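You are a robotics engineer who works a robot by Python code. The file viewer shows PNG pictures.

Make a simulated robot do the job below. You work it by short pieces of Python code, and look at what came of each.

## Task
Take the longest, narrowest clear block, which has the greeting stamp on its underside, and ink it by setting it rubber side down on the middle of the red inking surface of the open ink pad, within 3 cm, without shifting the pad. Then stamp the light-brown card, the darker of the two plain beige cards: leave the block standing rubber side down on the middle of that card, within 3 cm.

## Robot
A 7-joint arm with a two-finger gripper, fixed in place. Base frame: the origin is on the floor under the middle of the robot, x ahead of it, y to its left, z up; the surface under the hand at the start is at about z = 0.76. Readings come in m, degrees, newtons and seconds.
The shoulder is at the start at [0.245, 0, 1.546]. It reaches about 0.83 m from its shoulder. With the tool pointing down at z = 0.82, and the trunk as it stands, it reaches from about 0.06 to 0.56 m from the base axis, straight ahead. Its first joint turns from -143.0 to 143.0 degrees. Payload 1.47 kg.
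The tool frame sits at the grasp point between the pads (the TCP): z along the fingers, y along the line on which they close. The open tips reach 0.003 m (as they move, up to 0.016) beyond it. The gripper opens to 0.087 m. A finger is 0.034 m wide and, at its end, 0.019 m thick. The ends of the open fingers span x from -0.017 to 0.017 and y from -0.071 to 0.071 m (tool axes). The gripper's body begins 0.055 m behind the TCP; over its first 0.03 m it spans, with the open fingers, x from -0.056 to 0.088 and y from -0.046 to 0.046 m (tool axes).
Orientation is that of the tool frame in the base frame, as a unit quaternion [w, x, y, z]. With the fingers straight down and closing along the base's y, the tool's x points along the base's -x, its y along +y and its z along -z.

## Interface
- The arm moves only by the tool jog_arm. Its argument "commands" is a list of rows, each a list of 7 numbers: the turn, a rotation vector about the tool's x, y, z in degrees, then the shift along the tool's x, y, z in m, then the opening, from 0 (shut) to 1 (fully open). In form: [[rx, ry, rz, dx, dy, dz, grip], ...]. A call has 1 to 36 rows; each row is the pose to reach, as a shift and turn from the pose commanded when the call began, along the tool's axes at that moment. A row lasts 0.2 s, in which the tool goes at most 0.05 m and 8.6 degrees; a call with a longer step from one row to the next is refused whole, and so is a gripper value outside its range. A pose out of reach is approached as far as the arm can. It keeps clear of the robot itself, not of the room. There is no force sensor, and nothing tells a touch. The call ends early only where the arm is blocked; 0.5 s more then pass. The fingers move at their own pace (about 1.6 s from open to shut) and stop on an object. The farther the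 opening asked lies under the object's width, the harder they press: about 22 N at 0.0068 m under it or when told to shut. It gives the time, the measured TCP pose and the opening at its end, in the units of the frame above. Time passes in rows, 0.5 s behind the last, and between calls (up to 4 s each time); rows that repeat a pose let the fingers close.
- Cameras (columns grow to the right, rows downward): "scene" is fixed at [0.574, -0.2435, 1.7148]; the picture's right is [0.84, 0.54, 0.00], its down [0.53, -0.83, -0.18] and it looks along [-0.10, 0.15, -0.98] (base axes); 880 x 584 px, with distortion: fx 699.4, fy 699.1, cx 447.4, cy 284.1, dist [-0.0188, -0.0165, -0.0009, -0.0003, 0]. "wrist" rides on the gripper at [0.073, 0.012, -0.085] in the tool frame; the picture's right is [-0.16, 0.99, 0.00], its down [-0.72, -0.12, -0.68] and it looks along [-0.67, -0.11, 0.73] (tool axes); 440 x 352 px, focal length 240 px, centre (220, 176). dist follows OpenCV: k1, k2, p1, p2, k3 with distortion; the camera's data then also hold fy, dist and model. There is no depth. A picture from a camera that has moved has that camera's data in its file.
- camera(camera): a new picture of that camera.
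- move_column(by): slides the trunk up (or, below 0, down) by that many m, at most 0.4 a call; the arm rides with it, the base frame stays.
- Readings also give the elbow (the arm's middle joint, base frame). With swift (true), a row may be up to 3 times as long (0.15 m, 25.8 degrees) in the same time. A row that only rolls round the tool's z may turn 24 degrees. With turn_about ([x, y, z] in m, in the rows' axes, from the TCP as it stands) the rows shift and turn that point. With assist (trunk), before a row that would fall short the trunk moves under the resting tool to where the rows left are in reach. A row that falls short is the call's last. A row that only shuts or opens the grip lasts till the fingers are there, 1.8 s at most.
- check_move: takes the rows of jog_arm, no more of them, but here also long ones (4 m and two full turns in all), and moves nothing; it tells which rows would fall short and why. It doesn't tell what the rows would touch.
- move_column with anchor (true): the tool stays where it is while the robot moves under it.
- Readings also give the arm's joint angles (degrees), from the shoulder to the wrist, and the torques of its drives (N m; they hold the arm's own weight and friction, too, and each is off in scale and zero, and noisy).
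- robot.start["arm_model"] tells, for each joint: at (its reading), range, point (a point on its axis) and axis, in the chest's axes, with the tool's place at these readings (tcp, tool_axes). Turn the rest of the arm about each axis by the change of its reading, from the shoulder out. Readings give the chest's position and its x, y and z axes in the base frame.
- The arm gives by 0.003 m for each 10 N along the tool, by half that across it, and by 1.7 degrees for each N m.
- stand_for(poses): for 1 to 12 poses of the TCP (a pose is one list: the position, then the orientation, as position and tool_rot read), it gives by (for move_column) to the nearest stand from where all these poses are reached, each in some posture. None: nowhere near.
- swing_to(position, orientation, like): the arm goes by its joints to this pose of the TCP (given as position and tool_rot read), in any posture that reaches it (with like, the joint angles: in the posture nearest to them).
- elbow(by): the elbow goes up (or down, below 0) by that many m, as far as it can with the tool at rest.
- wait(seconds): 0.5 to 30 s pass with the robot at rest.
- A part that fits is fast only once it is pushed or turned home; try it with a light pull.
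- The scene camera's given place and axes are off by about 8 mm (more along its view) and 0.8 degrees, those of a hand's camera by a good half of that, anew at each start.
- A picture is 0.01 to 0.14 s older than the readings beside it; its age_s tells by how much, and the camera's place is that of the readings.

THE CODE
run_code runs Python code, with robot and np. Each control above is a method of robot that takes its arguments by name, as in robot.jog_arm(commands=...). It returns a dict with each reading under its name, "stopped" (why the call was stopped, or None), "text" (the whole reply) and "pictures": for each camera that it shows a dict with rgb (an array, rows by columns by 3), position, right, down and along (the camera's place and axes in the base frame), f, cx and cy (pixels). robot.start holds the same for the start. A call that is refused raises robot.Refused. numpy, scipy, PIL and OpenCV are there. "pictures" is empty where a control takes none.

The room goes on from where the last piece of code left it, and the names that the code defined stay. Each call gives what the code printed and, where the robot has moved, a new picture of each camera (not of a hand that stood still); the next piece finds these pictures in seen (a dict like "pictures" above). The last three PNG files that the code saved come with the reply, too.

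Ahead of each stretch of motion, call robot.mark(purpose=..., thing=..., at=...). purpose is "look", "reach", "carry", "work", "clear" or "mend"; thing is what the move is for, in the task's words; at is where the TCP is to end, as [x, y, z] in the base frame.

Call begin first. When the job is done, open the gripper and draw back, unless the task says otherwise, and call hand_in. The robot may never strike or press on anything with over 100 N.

Request:
begin()

```text
The code runs in /workdir/runs/start0.
time_s: 0.0
position: [0.4046, -0.0071, 0.9763]
tool_rot: [0.001, 0.0, 1.0, 0.0]
grip_width: 0.0869
joint angles: [0.4, -9.2, -3.7, 36.5, -7.4, -39.3, -7.2]
joint torques: [-0.12, 2.43, -0.55, 3.22, 0.01, -0.01, 0.0]
elbow: [0.245, 0.0128, 1.165]
trunk travel left (down, up): [-0.836, 0.404]
chest position: [-0.0003, 0.0008, 1.4615]
chest axes: [[1.0, 0.0, 0.0], [0.0, 1.0, 0.0], [0.0, 0.0, 1.0]]
at 0 s; pictures: scene, wrist
```

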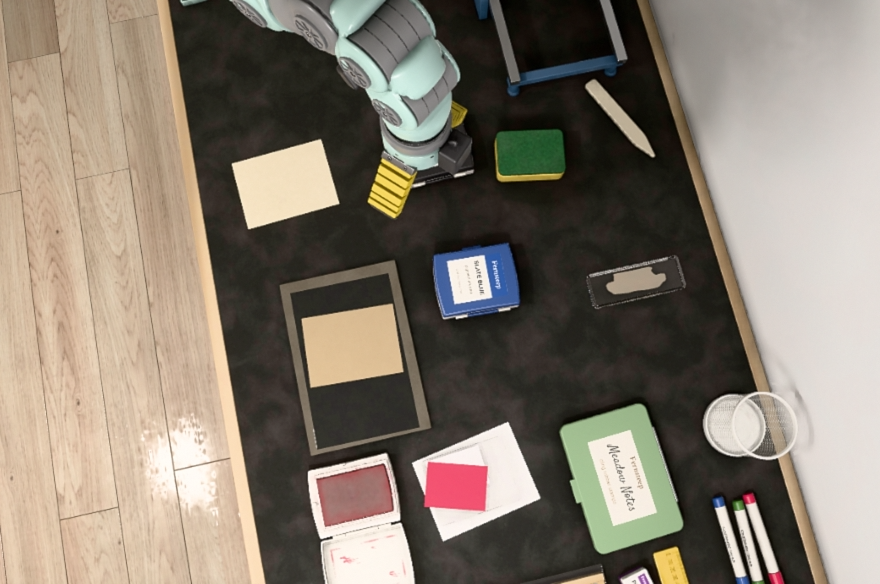

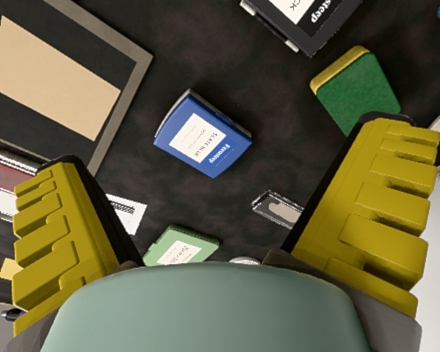

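```python
import numpy as np, cv2
from PIL import Image
s=robot.start
for k,v in s.items():
    if k!='pictures': print(k,v)
for c,p in s['pictures'].items():
    print(c,{k:v for k,v in p.items() if k!='rgb'})
im=s['pictures']['scene']['rgb']
def crop(im,x0,y0,x1,y1,sc,name):
    Image.fromarray(im[y0:y1,x0:x1]).resize((int((x1-x0)*sc),int((y1-y0)*sc)),Image.BICUBIC).save(name)
crop(im,0,0,880,584,2,'full.png')
crop(im,570,235,710,325,8,'block.png')
crop(im,260,240,460,584,3.5,'pad.png')
```

```text
stopped None
text time_s: 0.0
position: [0.4046, -0.0071, 0.9763]
tool_rot: [0.001, 0.0, 1.0, 0.0]
grip_width: 0.0869
joint angles: [0.4, -9.2, -3.7, 36.5, -7.4, -39.3, -7.2]
joint torques: [-0.12, 2.43, -0.55, 3.22, 0.01, -0.01, 0.0]
elbow: [0.245, 0.0128, 1.165]
trunk travel left (down, up): [-0.836, 0.404]
chest position: [-0.0003, 0.0008, 1.4615]
chest axes: [[1.0, 0.0, 0.0], [0.0, 1.0, 0.0], [0.0, 0.0, 1.0]]
time_s 0.0
position [0.4046, -0.0071, 0.9763]
tool_rot [0.001, 0.0, 1.0, 0.0]
grip_width 0.0869
joint angles [0.4, -9.2, -3.7, 36.5, -7.4, -39.3, -7.2]
joint torques [-0.12, 2.43, -0.55, 3.22, 0.01, -0.01, 0.0]
elbow [0.245, 0.0128, 1.165]
trunk travel left (down, up) [-0.836, 0.404]
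chest position [-0.0003, 0.0008, 1.4615]
chest axes [[1.0, 0.0, 0.0], [0.0, 1.0, 0.0], [0.0, 0.0, 1.0]]
arm_model {'at': [0.36, -9.15, -3.67, 36.46, -7.37, -39.32, -7.23], 'range': [[-141.0, 141.0], [-24.0, 37.0], [-36.0, 36.0], [-17.0, 37.0], [-164.0, 164.0], [-39.0, 39.0], [-172.0, 172.0]], 'point': [[0.245, 0.0, 0.085], [0.2228, 0.0001, -0.091], [0.1795, 0.0034, -0.1742], [0.2456, 0.0136, -0.3013], [0.2867, 0.0084, -0.2792], [0.4041, -0.0065, -0.3022], [0.4042, -0.0065, -0.3622]], 'axis': [[0.0, 0.0, -1.0], [-0.0188, -2.9999, 0.0], [-1.7746, 0.0111, 0.9222], [-0.2602, -3.9658, -0.4529], [0.8761, -0.1111, 0.4692], [-0.3774, -2.9762, 0.0002], [0.0001, -0.0001, -1.0]], 'slides': [False, False, False, False, False, False, False], 'tcp': [0.4042, -0.0065, -0.4846], 'tool_axes': [[-1.0, 0.0, -0.0001], [0.0, 1.0, -0.0001], [0.0001, -0.0001, -1.0]]}
scene {'position': array([ 0.574 , -0.2435,  1.7148]), 'right': array([0.842 , 0.5395, 0.    ]), 'down': array([ 0.5304, -0.8278, -0.1827]), 'along': array([-0.0986,  0.1539, -0.9832]), 'f': 699.4, 'cx': 447.4, 'cy': 284.1, 'fy': 699.1, 'dist': array([-0.0188, -0.0165, -0.0009, -0.0003,  0.    ]), 'model': 'radial', 'age_s': 0.106}
wrist {'position': array([0.3301, 0.0055, 1.0622]), 'right': array([1.586e-01, 9.873e-01, 7.000e-04]), 'down': array([ 0.7233, -0.1167,  0.6807]), 'along': array([ 0.6721, -0.1074, -0.7327]), 'f': 239.5, 'cx': 220.0, 'cy': 176.0, 'age_s': 0.107}
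at 0 s; pictures: full.png, block.png, pad.png
```

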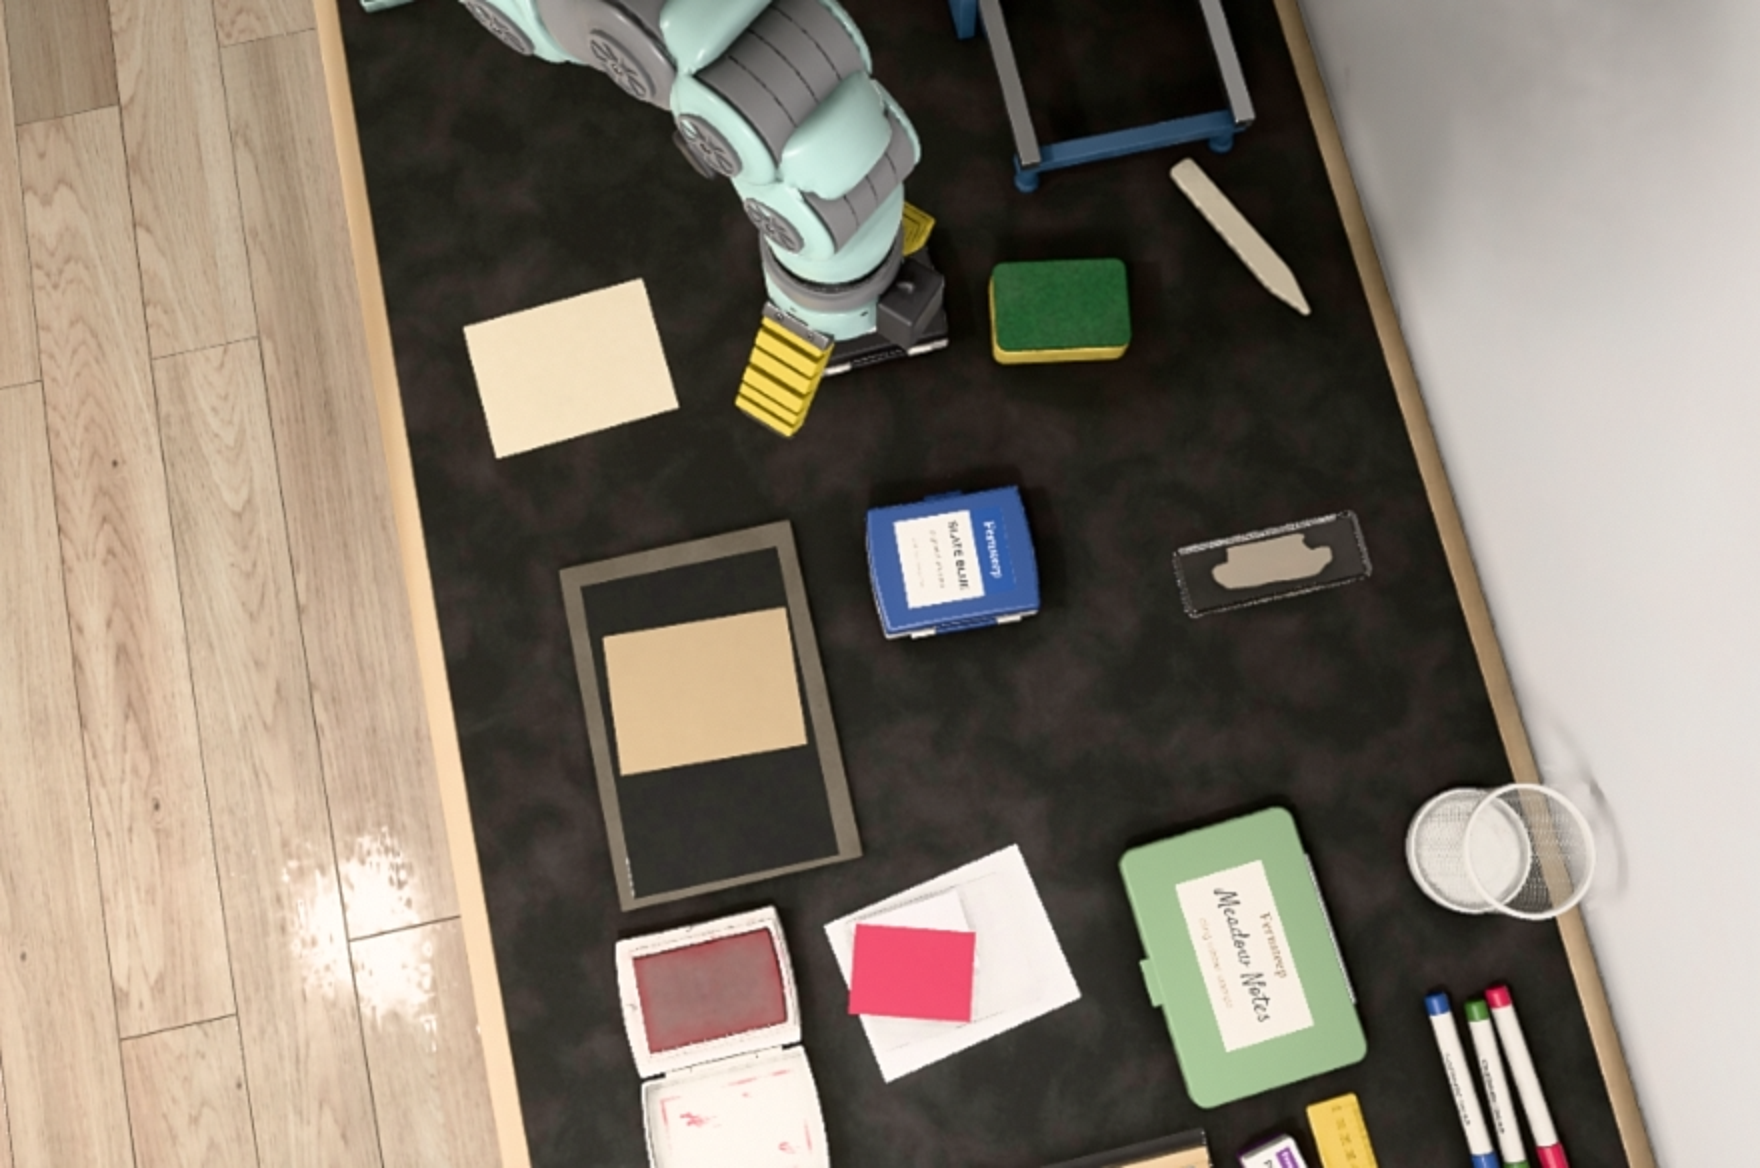

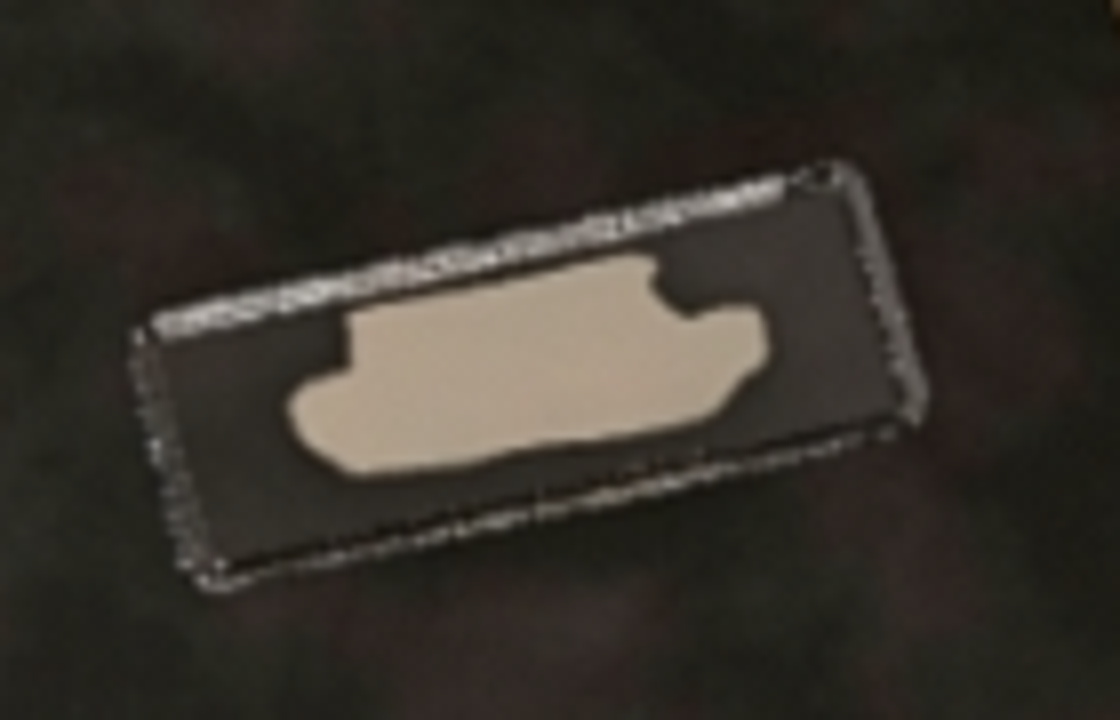

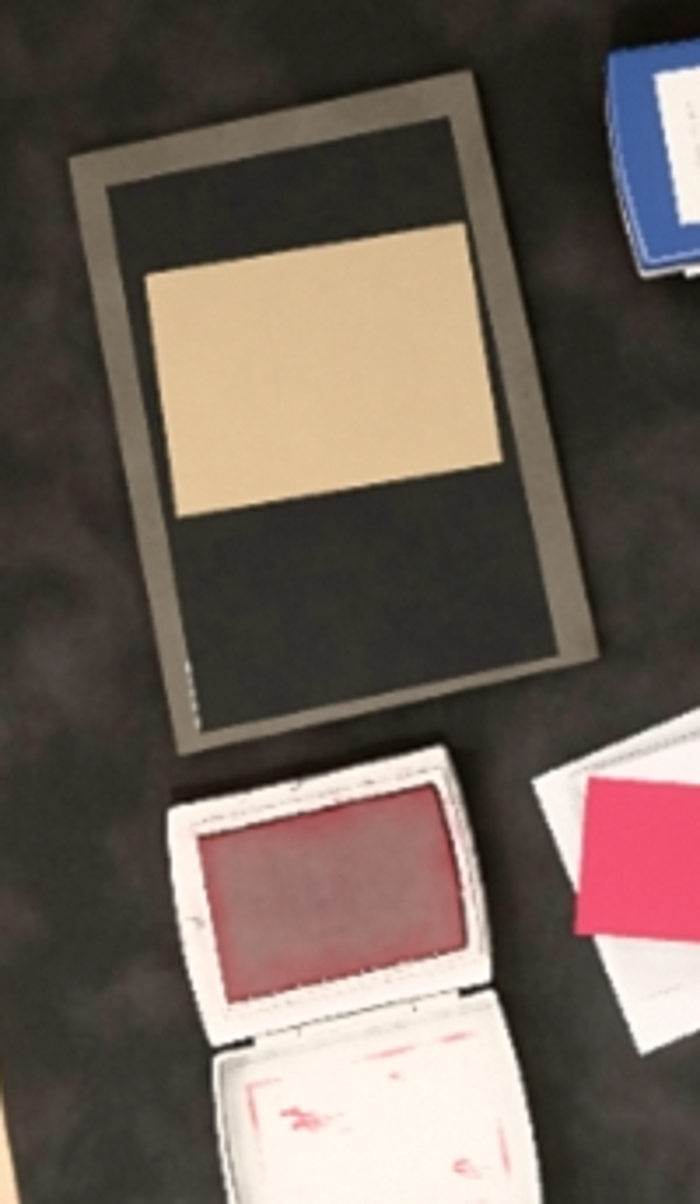

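```python
from scipy.spatial.transform import Rotation as Rot
def ray(p,u,v):
    fy=p.get('fy',p['f'])
    K=np.array([[p['f'],0,p['cx']],[0,fy,p['cy']],[0,0,1.]])
    d=np.array(p.get('dist',np.zeros(5)),float)
    x,y=cv2.undistortPoints(np.array([[[u,v]]],float),K,d)[0,0]
    r=x*np.array(p['right'])+y*np.array(p['down'])+np.array(p['along'])
    return np.array(p['position']),r/np.linalg.norm(r)
def bp(p,u,v,z):
    o,r=ray(p,u,v); return o+r*(z-o[2])/r[2]
def proj(p,P):
    P=np.atleast_2d(P)-np.array(p['position'])
    c=np.stack([P@p['right'],P@p['down'],P@p['along']],1)
    fy=p.get('fy',p['f'])
    K=np.array([[p['f'],0,p['cx']],[0,fy,p['cy']],[0,0,1.]])
    d=np.array(p.get('dist',np.zeros(5)),float)
    return cv2.projectPoints(c,np.zeros(3),np.zeros(3),K,d)[0][:,0]
S0=s['pictures']['scene']; W0=s['pictures']['wrist']
np.set_printoptions(precision=4,suppress=True)
def quad(p,pts,z,name):
    Q=np.array([bp(p,u,v,z) for u,v in pts])
    print(name,'centre',Q.mean(0)); 
    for i in range(4):
        e=Q[(i+1)%4]-Q[i]; print('  ',Q[i],'len %.4f ang %.1f'%(np.linalg.norm(e),np.degrees(np.arctan2(e[1],e[0]))))
    return Q
bl=[(570+x/8-.5,235+y/8-.5) for x,y in [(128,322),(858,155),(932,418),(200,597)]]
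quad(S0,bl,0.775,'block')
f=lambda L:[(260+x/3.5-.5,240+y/3.5-.5) for x,y in L]
quad(S0,f([(146,274),(465,222),(502,461),(177,518)]),0.765,'card')
quad(S0,f([(197,838),(434,783),(467,946),(228,1004)]),0.775,'ink')
quad(S0,f([(69,157),(472,69),(599,657),(178,755)]),0.76,'mat')
g=(255*(im/255.)**0.5).astype(np.uint8)
crop(g,0,0,880,584,2,'full.png')
w=W0['rgb']; crop((255*(w/255.)**0.7).astype(np.uint8),0,0,440,352,3.5,'w.png')
```

```text
block centre [0.6949 0.0465 0.775 ]
   [0.6322 0.0167 0.775 ] len 0.1307 ang 45.6
   [0.7236 0.1102 0.775 ] len 0.0472 ang -45.2
   [0.7569 0.0767 0.775 ] len 0.1305 ang -133.7
   [ 0.6668 -0.0177  0.775 ] len 0.0488 ang 135.1
card centre [ 0.4143 -0.2355  0.765 ]
   [ 0.3355 -0.2425  0.765 ] len 0.1263 ang 42.1
   [ 0.4293 -0.1578  0.765 ] len 0.0947 ang -47.9
   [ 0.4928 -0.2281  0.765 ] len 0.1267 ang -137.4
   [ 0.3996 -0.3138  0.765 ] len 0.0959 ang 131.9
ink centre [ 0.5279 -0.3955  0.775 ]
   [ 0.4748 -0.4064  0.775 ] len 0.0902 ang 45.5
   [ 0.538 -0.342  0.775] len 0.0602 ang -44.8
   [ 0.5807 -0.3844  0.775 ] len 0.0902 ang -134.0
   [ 0.518  -0.4493  0.775 ] len 0.0609 ang 135.3
mat centre [ 0.4232 -0.2457  0.76  ]
   [ 0.2817 -0.2205  0.76  ] len 0.1636 ang 45.3
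   [ 0.3967 -0.1042  0.76  ] len 0.2362 ang -44.7
   [ 0.5646 -0.2704  0.76  ] len 0.1641 ang -134.4
   [ 0.4498 -0.3877  0.76  ] len 0.2371 ang 135.2
at 0 s; pictures: full.png, w.png
```

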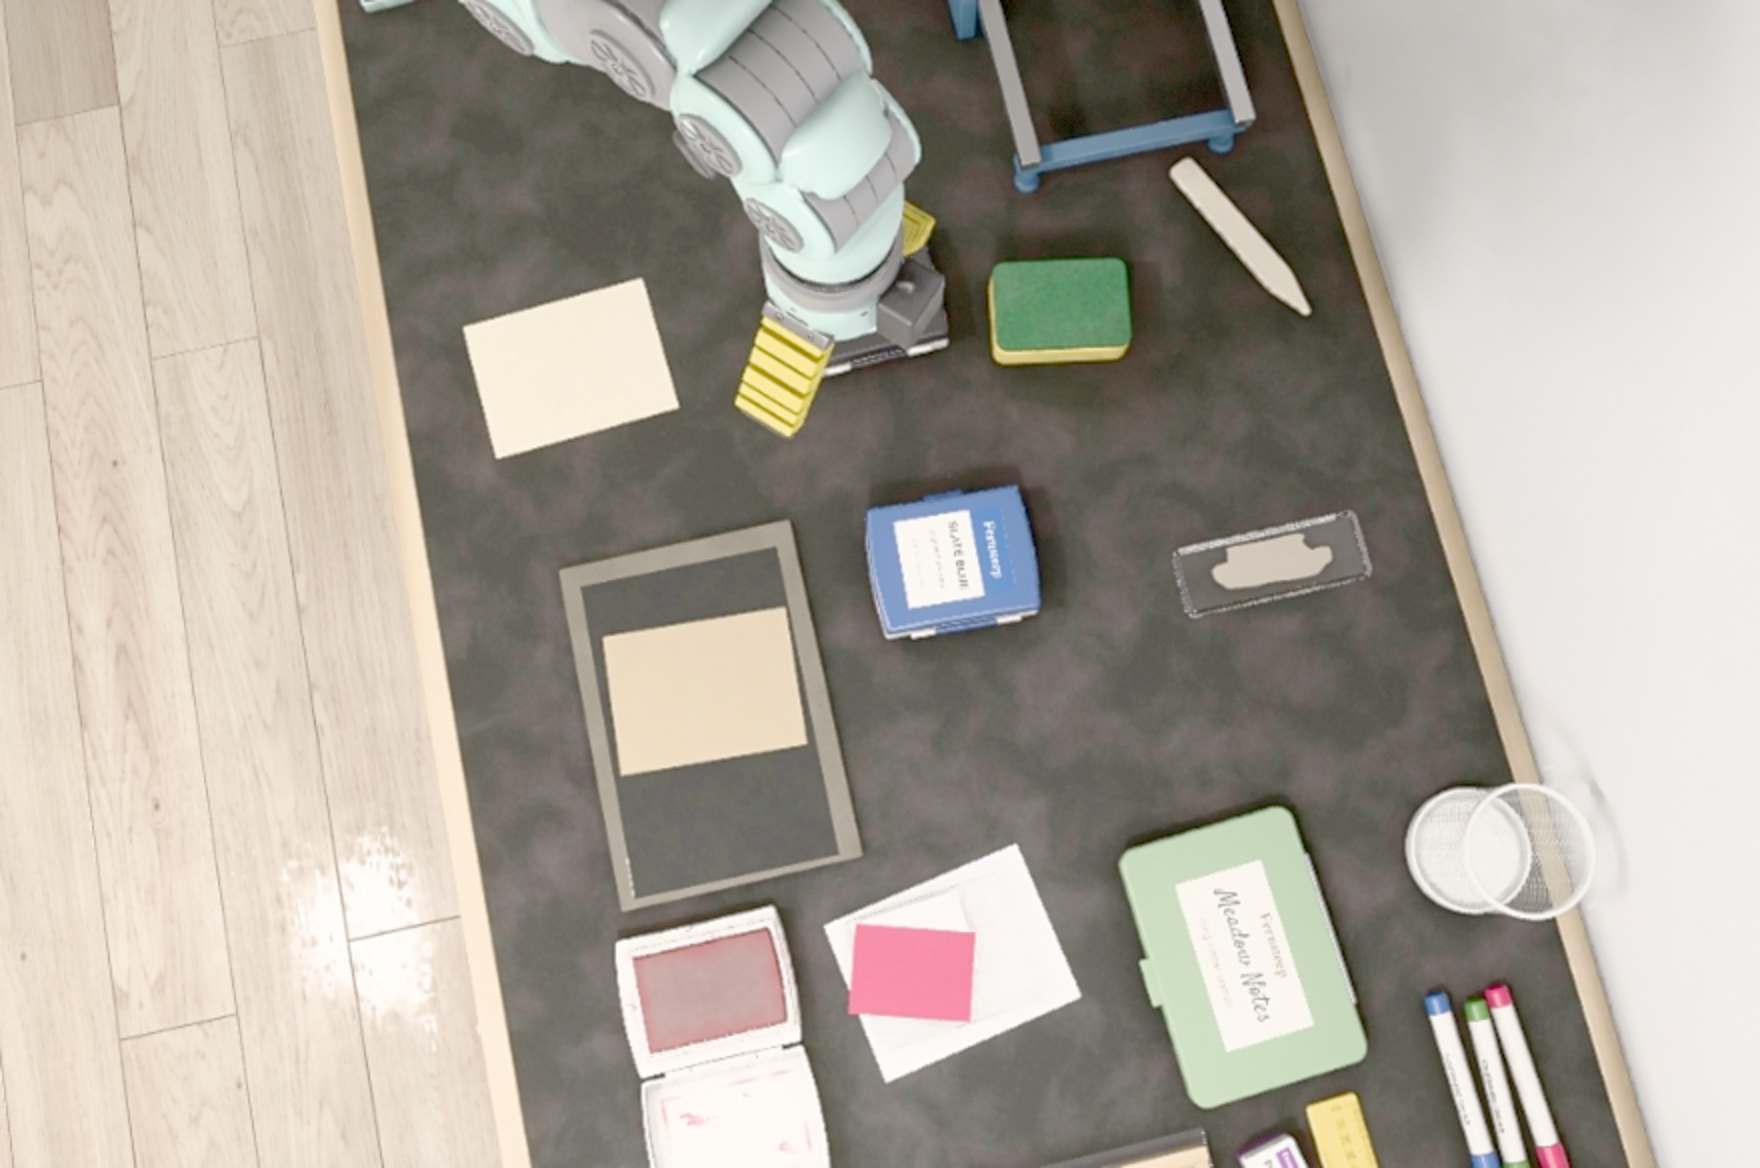

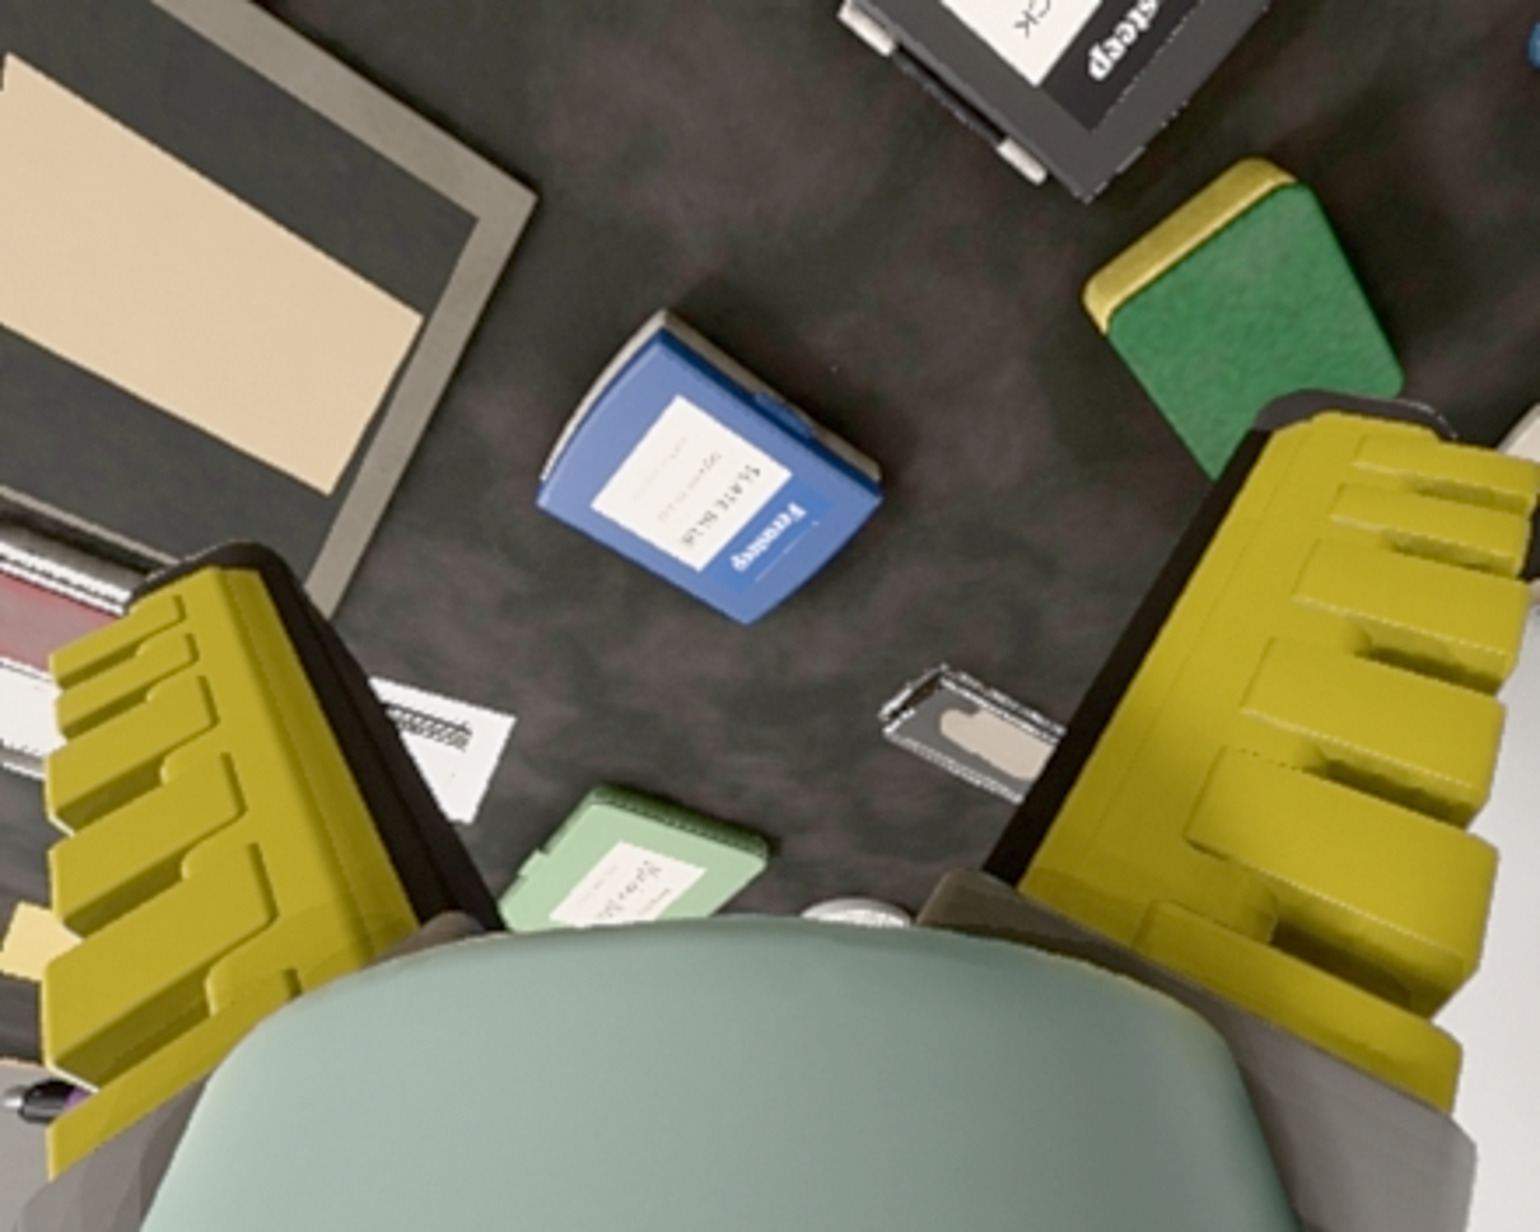

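```python
crop(im,400,410,560,550,7,'paper.png')
crop(w,230,170,330,250,11,'w.png')
def Rdown(yaw):  # yaw of the tool's -x in the base
    return Rot.from_euler('z',yaw,degrees=True)*Rot.from_quat([0,1,0,0])
def q_of(R):
    q=R.as_quat(); return [q[3],q[0],q[1],q[2]]
def pose(p,yaw): return list(map(float,p))+list(map(float,q_of(Rdown(yaw))))
for yaw in (46,-134):
    P=[pose([0.695,0.047,0.775],yaw),pose([0.695,0.047,0.87],yaw),pose([0.528,-0.395,0.79],yaw),pose([0.528,-0.395,0.87],yaw),pose([0.414,-0.2355,0.78],yaw),pose([0.414,-0.2355,0.9],yaw)]
    print(yaw,robot.stand_for(poses=P)['text'])
    for p in P: print('  ',p[:3],robot.stand_for(poses=[p])['text'])
```

```text
46 by: None
   [0.695, 0.047, 0.775] by: -0.4
   [0.695, 0.047, 0.87] by: -0.3
   [0.528, -0.395, 0.79] by: -0.4
   [0.528, -0.395, 0.87] by: -0.4
   [0.414, -0.2355, 0.78] by: -0.2
   [0.414, -0.2355, 0.9] by: -0.1
-134 by: None
   [0.695, 0.047, 0.775] by: -0.4
   [0.695, 0.047, 0.87] by: -0.3
   [0.528, -0.395, 0.79] by: -0.4
   [0.528, -0.395, 0.87] by: -0.4
   [0.414, -0.2355, 0.78] by: -0.2
   [0.414, -0.2355, 0.9] by: -0.1
at 0 s; pictures: scene, wrist, paper.png, w.png
```

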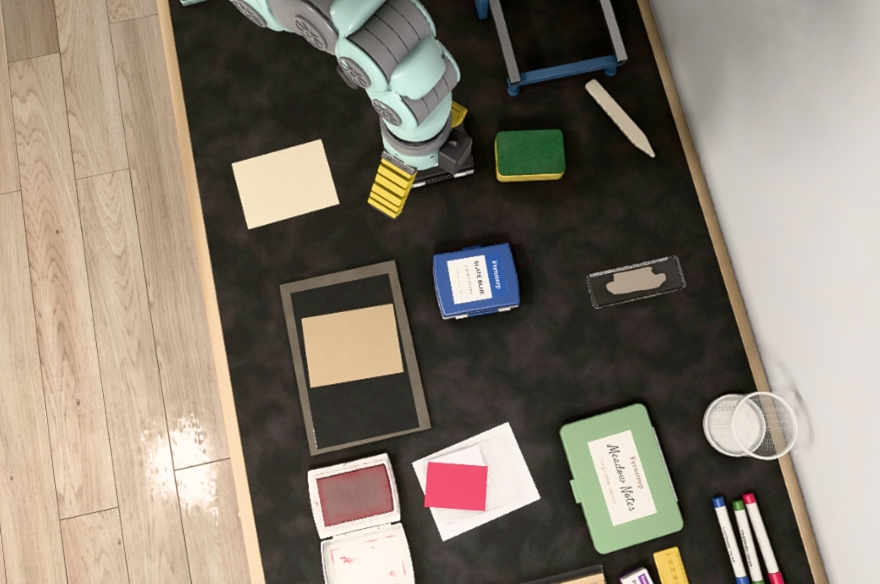

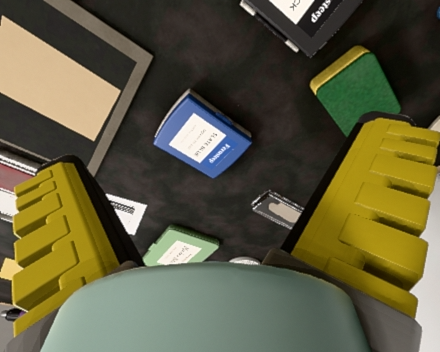

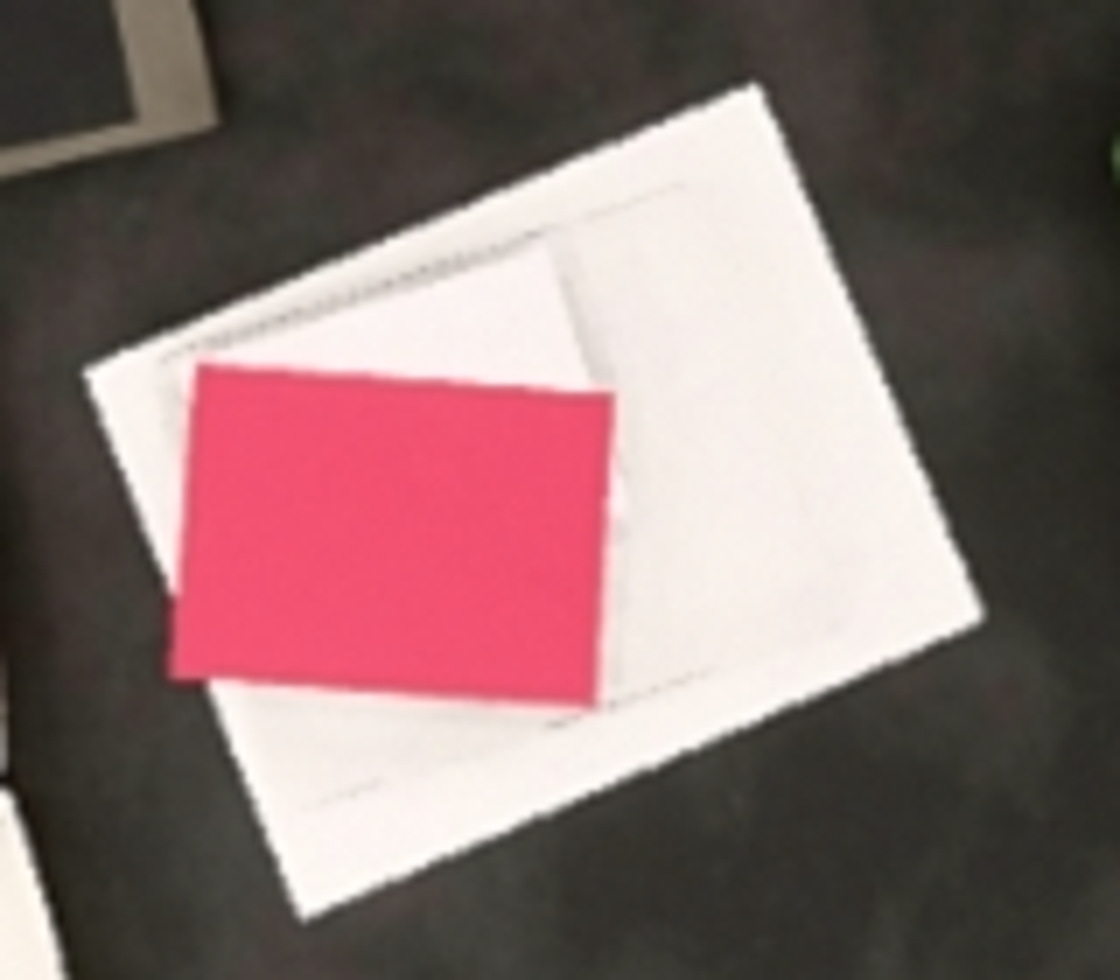

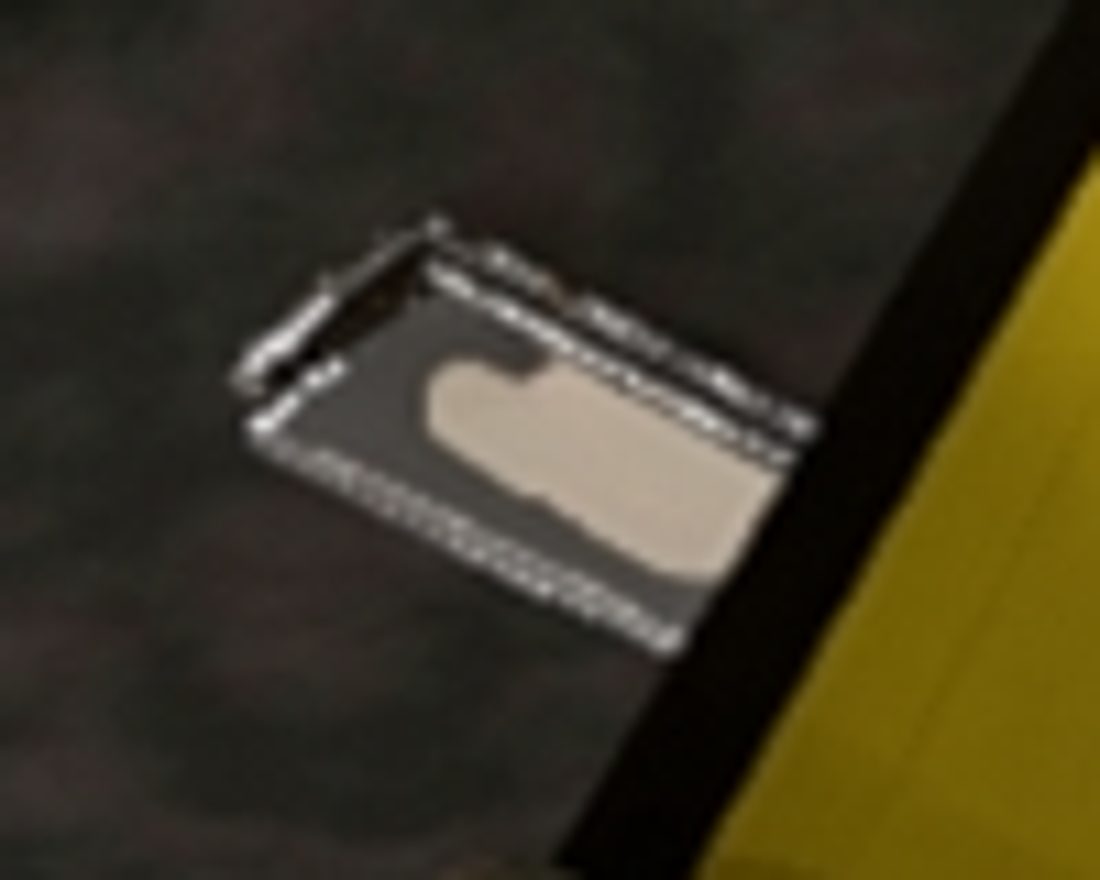

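```python
import time
t=time.time()
r=robot.stand_for(poses=[pose([0.6,0,0.97],0)]); print({k:v for k,v in r.items() if k!='pictures'}, time.time()-t)
for z in (1.35,1.3,1.25,1.2,1.15,1.1,1.05,1.0,0.95,0.9):
    row=[]
    for rr in (0.2,0.25,0.3,0.35,0.4,0.45,0.5,0.55):
        b=robot.stand_for(poses=[pose([0.245+rr,0,z],0)])['by']
        row.append(str(b))
    print(z,row)
print(time.time()-t)
```

```text
{'stopped': None, 'text': 'by: -0.1', 'by': -0.1} 0.14260363578796387
1.35 ['0.4', '0.3', '0.3', '0.3', '0.3', '0.1', '0.1', 'None']
1.3 ['0.3', '0.2', '0.2', '0.2', '0.2', '0.0', '0.0', 'None']
1.25 ['0.3', '0.2', '0.2', '0.2', '0.2', '0.0', '0.0', 'None']
1.2 ['0.2', '0.1', '0.1', '0.1', '0.1', '0.0', '-0.1', 'None']
1.15 ['0.2', '0.1', '0.1', '0.1', '0.1', '0.0', '-0.1', 'None']
1.1 ['0.1', '0.0', '0.0', '0.0', '0.0', '0.0', '-0.2', 'None']
1.05 ['0.1', '0.0', '0.0', '0.0', '0.0', '-0.1', '-0.2', 'None']
1.0 ['0.0', '0.0', '0.0', '0.0', '-0.1', '-0.1', '-0.3', 'None']
0.95 ['0.0', '0.0', '0.0', '-0.1', '-0.1', '-0.2', '-0.3', 'None']
0.9 ['0.0', '-0.1', '-0.1', '-0.1', '-0.2', '-0.2', '-0.4', 'None']
12.555556297302246
at 0 s; pictures: scene, wrist
```

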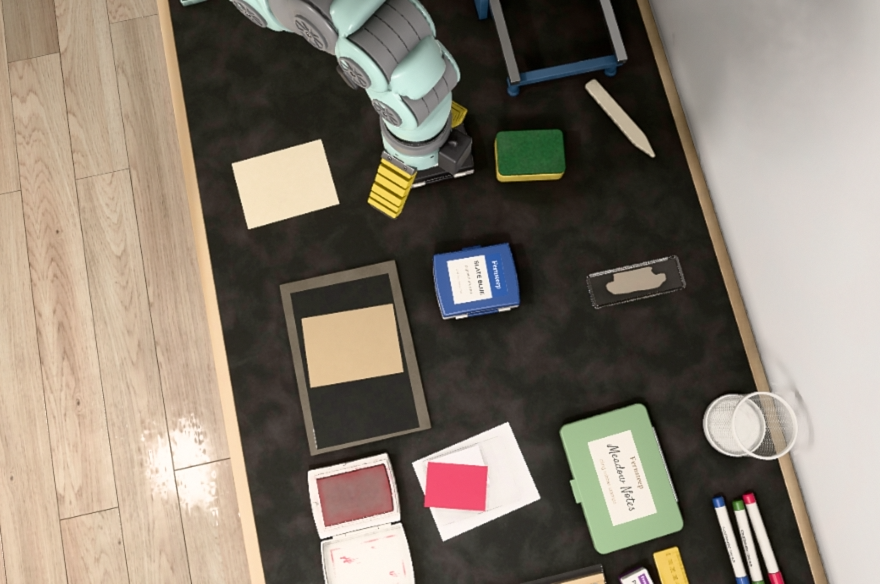

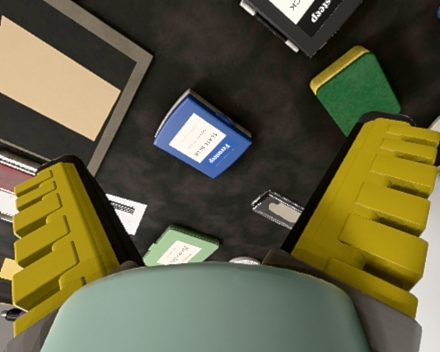

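```python
def R_of(q): return Rot.from_quat([q[1],q[2],q[3],q[0]])
cmd={'p':np.array(s['position']),'R':R_of(s['tool_rot'])}
def rows_for(poses,base=None):
    b=base or cmd
    out=[]
    for p,R,g in poses:
        rv=np.degrees((b['R'].inv()*R).as_rotvec())
        d=b['R'].inv().apply(np.array(p)-b['p'])
        out.append([float(x) for x in (*rv,*d,g)])
    return out
def chk(poses):
    r=robot.check_move(commands=rows_for(poses)); return r
r=chk([([0.695,0.047,0.976],Rdown(46),1)]); print({k:v for k,v in r.items() if k!='pictures'})
for x,z in [(0.55,0.976),(0.6,0.976),(0.65,0.976),(0.6,0.9),(0.55,0.82),(0.6,1.05),(0.65,1.05),(0.68,1.05),(0.68,1.1),(0.7,1.15),(0.7,1.2),(0.7,1.25)]:
    print(x,z,chk([([x,0.04,z],Rdown(46),1)])['text'])
```

```text
{'stopped': None, 'text': "would fall short: row 1 (row 1: the arm can't take that pose from this posture; short by 0.003 m and 0.0 degrees; the last pose is in reach with the trunk moved by -0.05 m; with assist the robot looks for a place from which the rows are in reach)", 'would fall short': "row 1 (row 1: the arm can't take that pose from this posture; short by 0.003 m and 0.0 degrees; the last pose is in reach with the trunk moved by -0.05 m; with assist the robot looks for a place from which the rows are in reach)"}
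0.55 0.976 every row is in reach
0.6 0.976 every row is in reach
0.65 0.976 every row is in reach
0.6 0.9 every row is in reach
0.55 0.82 every row is in reach
0.6 1.05 every row is in reach
0.65 1.05 every row is in reach
0.68 1.05 every row is in reach
0.68 1.1 every row is in reach
0.7 1.15 every row is in reach
0.7 1.2 would fall short: row 1 (row 1: joint 3, 6 at its end (1 is at the shoulder); short by 0.13 m and 16.0 degrees; another posture of the arm reaches the last pose; with assist the robot looks for a place from which the rows are in reach)
0.7 1.25 would fall short: row 1 (row 1: joint 3, 6 at its end (1 is at the shoulder); short by 0.192 m and 21.0 degrees; another posture of the arm reaches the last pose; with assist the robot looks for a place from which the rows are in reach)
at 0 s; pictures: scene, wrist
```

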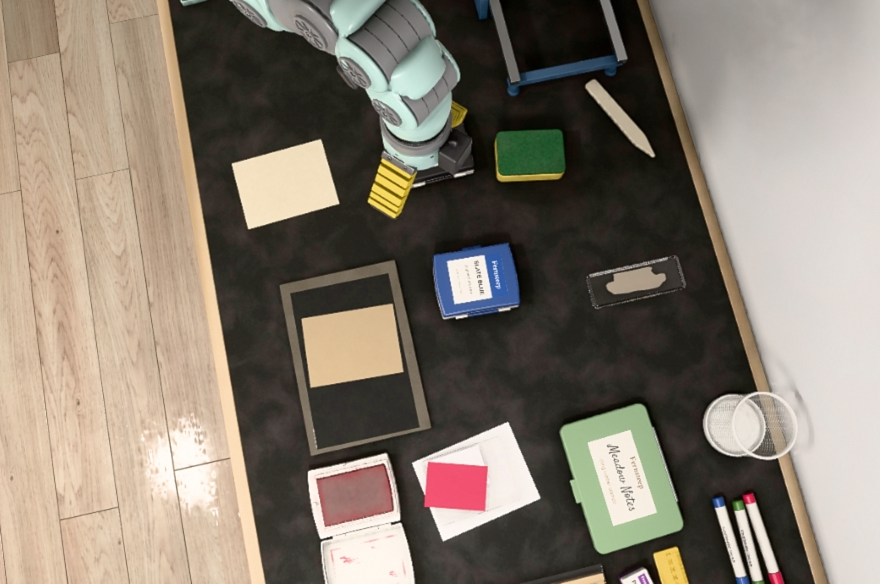

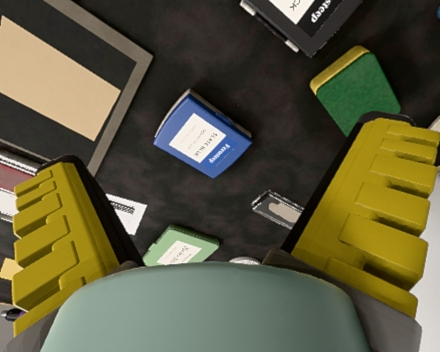

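```python
def ok(poses): return 'every row' in chk(poses)['text']
t=time.time()
zs=np.arange(0.80,1.26,0.025)
print('     ',' '.join('%4.0f'%(z*1000) for z in zs))
for name,xy,via in [('block',(0.695,0.047),(0.62,0.03)),('pad',(0.528,-0.395),(0.52,-0.2)),('card',(0.414,-0.2355),(0.45,-0.15)),('mid',(0.6,-0.18),(0.55,-0.1))]:
    print('%5s'%name,' '.join('  ok' if ok([([*via,min(z,1.05) if z>0.98 else 0.98],Rdown(30),1),([*xy,z],Rdown(46),1)]) else '   .' for z in zs))
print(time.time()-t)
```

```text
800  825  850  875  900  925  950  975 1000 1025 1050 1075 1100 1125 1150 1175 1200 1225 1250
block    .    .    .    .    .    .    .    .   ok   ok   ok   ok   ok   ok   ok   ok   ok    .    .
  pad    .    .    .    .    .    .    .    .    .    .    .   ok   ok   ok   ok   ok   ok    .    .
 card    .   ok   ok   ok   ok   ok   ok   ok   ok   ok   ok   ok   ok   ok    .    .    .    .    .
  mid    .    .    .    .   ok   ok   ok   ok   ok   ok   ok   ok   ok   ok    .    .    .    .    .
17.051613569259644
at 0 s; pictures: scene, wrist
```

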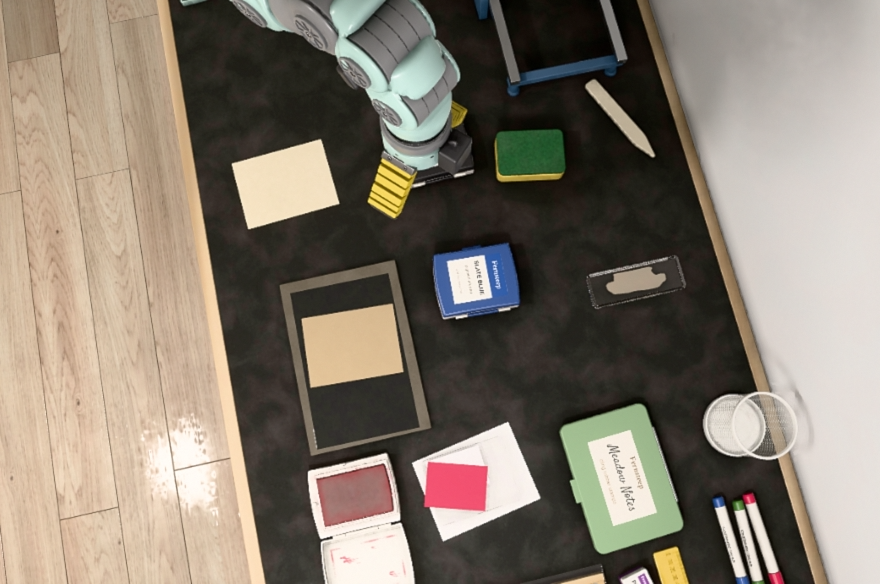

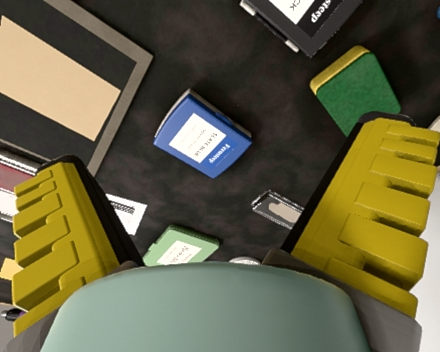

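```python
Rt=R_of(s['tool_rot']); pt=np.array(s['position'])
def tool_pt(p,pt,Rt,u,v,x):
    o,r=ray(p,u,v); o=Rt.inv().apply(o-pt); r=Rt.inv().apply(r)
    return o+r*(x-o[0])/r[0]
for n,(u,v) in dict(rtip=(1262,412),rtip2=(1340,390),rtip3=(1450,432),rmid=(1120,640),rbase=(985,865),ryel=(1270,432),ryelb=(1018,882),ltip=(278,552),ltipy=(252,575),lbase=(420,925),lout=(128,605)).items():
    print(n,tool_pt(W0,pt,Rt,u/3.5-.5,v/3.5-.5,0.017))
def tri(obs):
    A=np.zeros((3,3));b=np.zeros(3)
    rs=[ray(p,u,v) for p,u,v in obs]
    for o,r in rs:
        M=np.eye(3)-np.outer(r,r);A+=M;b+=M@o
    X=np.linalg.solve(A,b)
    return X,[round(float(np.linalg.norm(np.cross(X-o,r))),4) for o,r in rs]
F=lambda x,y:(x/2-.5,y/2-.5); G=lambda x,y:(x/3.5-.5,y/3.5-.5)
for n,a,b in [('matc',F(790,520),G(538,197)),('card1',F(785,607),G(422,319)),('card2',F(807,744),G(330,496)),('card0',F(604,637),G(8,53)),('paper',F(1017,844),G(516,718)),('paper2',F(1081,996),G(472,822)),('lab1',F(893,520),G(680,396)),('lab2',F(909,609),G(592,505)),('lab3',F(984,596),G(698,572)),('lab4',F(969,509),G(791,475))]:
    print(n,tri([(S0,*a),(W0,*b)]))
crop(im,350,90,490,230,8,'grip.png')
```

```text
rtip [0.017  0.0614 0.0021]
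rtip2 [0.017  0.0711 0.0045]
rtip3 [ 0.017   0.077  -0.0066]
rmid [ 0.017   0.0353 -0.0317]
rbase [ 0.017   0.0194 -0.053 ]
ryel [ 0.017   0.0605 -0.0022]
ryelb [ 0.017   0.0214 -0.0545]
ltip [ 0.017  -0.0623  0.0007]
ltipy [ 0.017  -0.0638 -0.0037]
lbase [ 0.017  -0.0246 -0.0541]
lout [ 0.017  -0.0795 -0.0067]
matc (array([ 0.4013, -0.0962,  0.7466]), [0.0092, 0.0092])
card1 (array([ 0.4338, -0.1515,  0.7538]), [0.0087, 0.0087])
card2 (array([ 0.4993, -0.2224,  0.7602]), [0.0088, 0.0088])
card0 (array([ 0.3365, -0.2409,  0.7489]), [0.0047, 0.0047])
paper (array([ 0.6539, -0.1994,  0.759 ]), [0.0105, 0.0105])
paper2 (array([ 0.7409, -0.2605,  0.7629]), [0.0105, 0.0105])
lab1 (array([ 0.466 , -0.0603,  0.7821]), [0.011, 0.011])
lab2 (array([ 0.5085, -0.1067,  0.7803]), [0.0106, 0.0106])
lab3 (array([ 0.5456, -0.0714,  0.7862]), [0.0112, 0.0112])
lab4 (array([ 0.5044, -0.0256,  0.7863]), [0.0111, 0.0111])
at 0 s; pictures: grip.png
```

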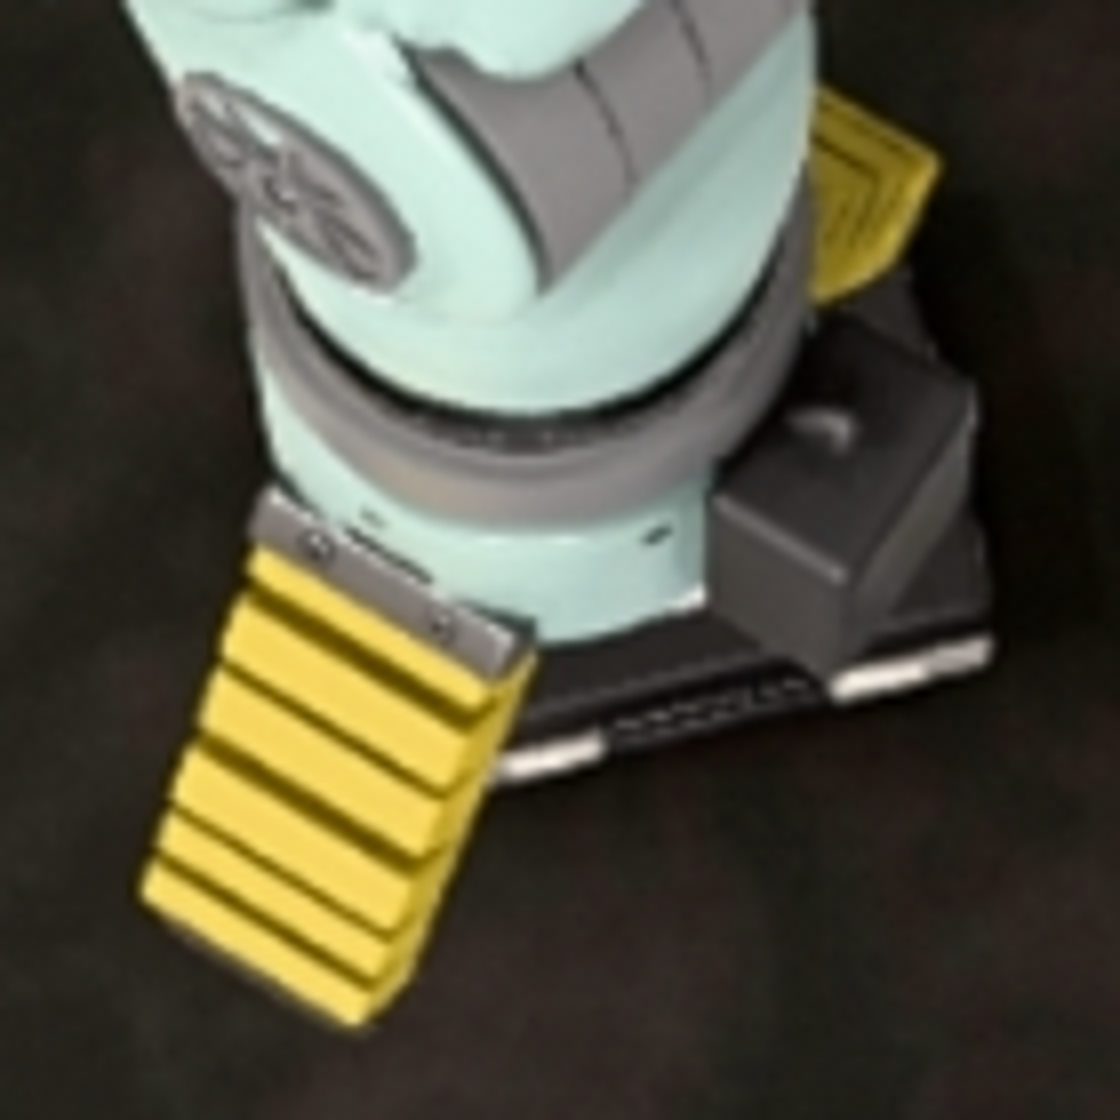

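```python
from scipy.spatial.transform import Slerp
from scipy.interpolate import CubicSpline, PchipInterpolator
cmd['g']=1.0
def ease(t): return t*t*(3-2*t)
def path(pts,R1,g1,n,ez=ease):
    P=np.array([cmd['p']]+[np.array(p,float) for p in pts])
    d=np.r_[0,np.cumsum(np.linalg.norm(np.diff(P,axis=0),axis=1))]
    f=PchipInterpolator(d/d[-1],P) if d[-1]>1e-6 else (lambda t:P[0])
    sl=Slerp([0,1],Rot.concatenate([cmd['R'],R1]))
    out=[]
    for i in range(1,n+1):
        t=min(1,ez(i/n)); out.append((np.array(f(t)),sl(t),cmd['g']+(g1-cmd['g'])*t))
    return out
def steps(po):
    P=np.array([cmd['p']]+[p[0] for p in po]); Rs=[cmd['R']]+[p[1] for p in po]
    return np.linalg.norm(np.diff(P,axis=0),axis=1).max(), max(np.degrees((a.inv()*b).magnitude()) for a,b in zip(Rs,Rs[1:]))
log=[]
def show(r):
    print(r['text']); log.append(r)
def go(po,**k):
    r=robot.jog_arm(commands=rows_for(po),**k)
    cmd.update(p=np.array(po[-1][0]),R=po[-1][1],g=po[-1][2]); show(r)
    print('err mm',(np.array(r['position'])-cmd['p'])*1000,'deg',np.degrees((R_of(r['tool_rot'])*cmd['R'].inv()).as_rotvec()))
    return r
tgt=[0.688,0.044,1.09]
po=path([tgt],Rdown(46),0.72,11)
print(steps(po)); c=chk(po)['text']; print(c)
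if 'every row' in c:
    robot.mark(purpose='reach',thing='longest, narrowest clear block',at=tgt)
    r1=go(po)
```

```text
(np.float64(0.04210238340727902), np.float64(6.255465387978798))
every row is in reach
time_s: 2.8
position: [0.6886, 0.0465, 1.0891]
tool_rot: [-0.002, -0.391, 0.92, 0.0]
grip_width: 0.0646
joint angles: [30.4, 18.5, -26.0, 9.7, -27.5, -34.8, -37.2]
joint torques: [0.44, 8.52, -3.81, 2.95, -0.1, -0.03, -0.04]
elbow: [0.5276, 0.0219, 1.3054]
joints allow a turn about the tool's z of: [210.0, -140.0]
trunk travel left (down, up): [-0.836, 0.404]
chest position: [-0.0002, -0.0007, 1.4611]
chest axes: [[1.0, 0.0, 0.0], [0.0, 1.0, 0.0001], [0.0, -0.0001, 1.0]]
err mm [ 0.6  2.5 -0.9] deg [-0.0896  0.211   0.051 ]
at 3 s; pictures: scene, wrist
```

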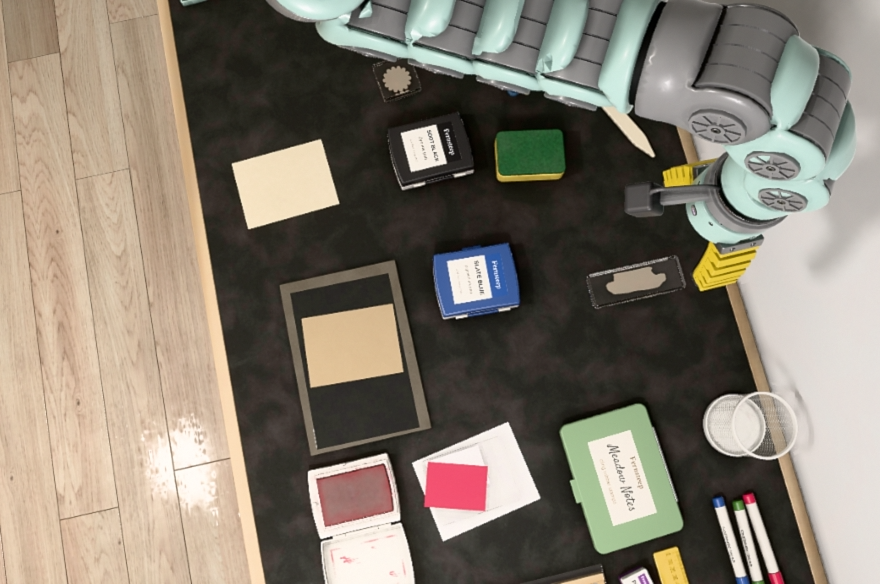

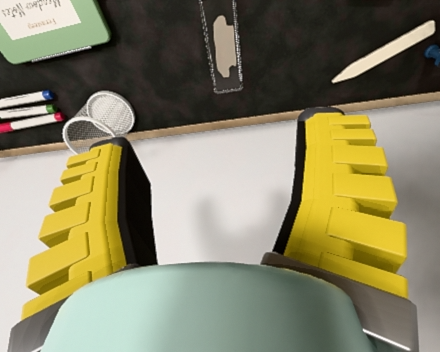

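```python
W1=seen['wrist']; S1=seen['scene']; print({k:v for k,v in W1.items() if k!='rgb'})
robot.mark(purpose='reach',thing='longest, narrowest clear block',at=[0.688,0.044,0.85])
r2=robot.move_column(by=-0.24); show(r2)
cmd['p']=cmd['p']+np.array([0,0,-0.24])
```

```text
{'position': array([0.6285, 0.0011, 1.1751]), 'right': array([-0.601 ,  0.7994,  0.003 ]), 'down': array([0.5894, 0.4406, 0.6772]), 'along': array([ 0.5399,  0.4086, -0.7359]), 'f': 239.5, 'cx': 220.0, 'cy': 176.0, 'age_s': 0.116}
time_s: 6.8
position: [0.6885, 0.0448, 0.8496]
tool_rot: [-0.002, -0.39, 0.921, 0.0]
grip_width: 0.0646
joint angles: [31.8, 18.6, -26.7, 9.3, -27.7, -34.5, -36.6]
joint torques: [-0.13, 8.78, -4.01, 2.95, 0.01, -0.01, 0.0]
elbow: [0.5262, 0.0192, 1.0663]
trunk travel left (down, up): [-0.596, 0.644]
chest position: [0.0, -0.0012, 1.2204]
chest axes: [[1.0, 0.0, 0.0], [0.0, 1.0, 0.0], [0.0, 0.0, 1.0]]
at 7 s; pictures: scene, wrist
```

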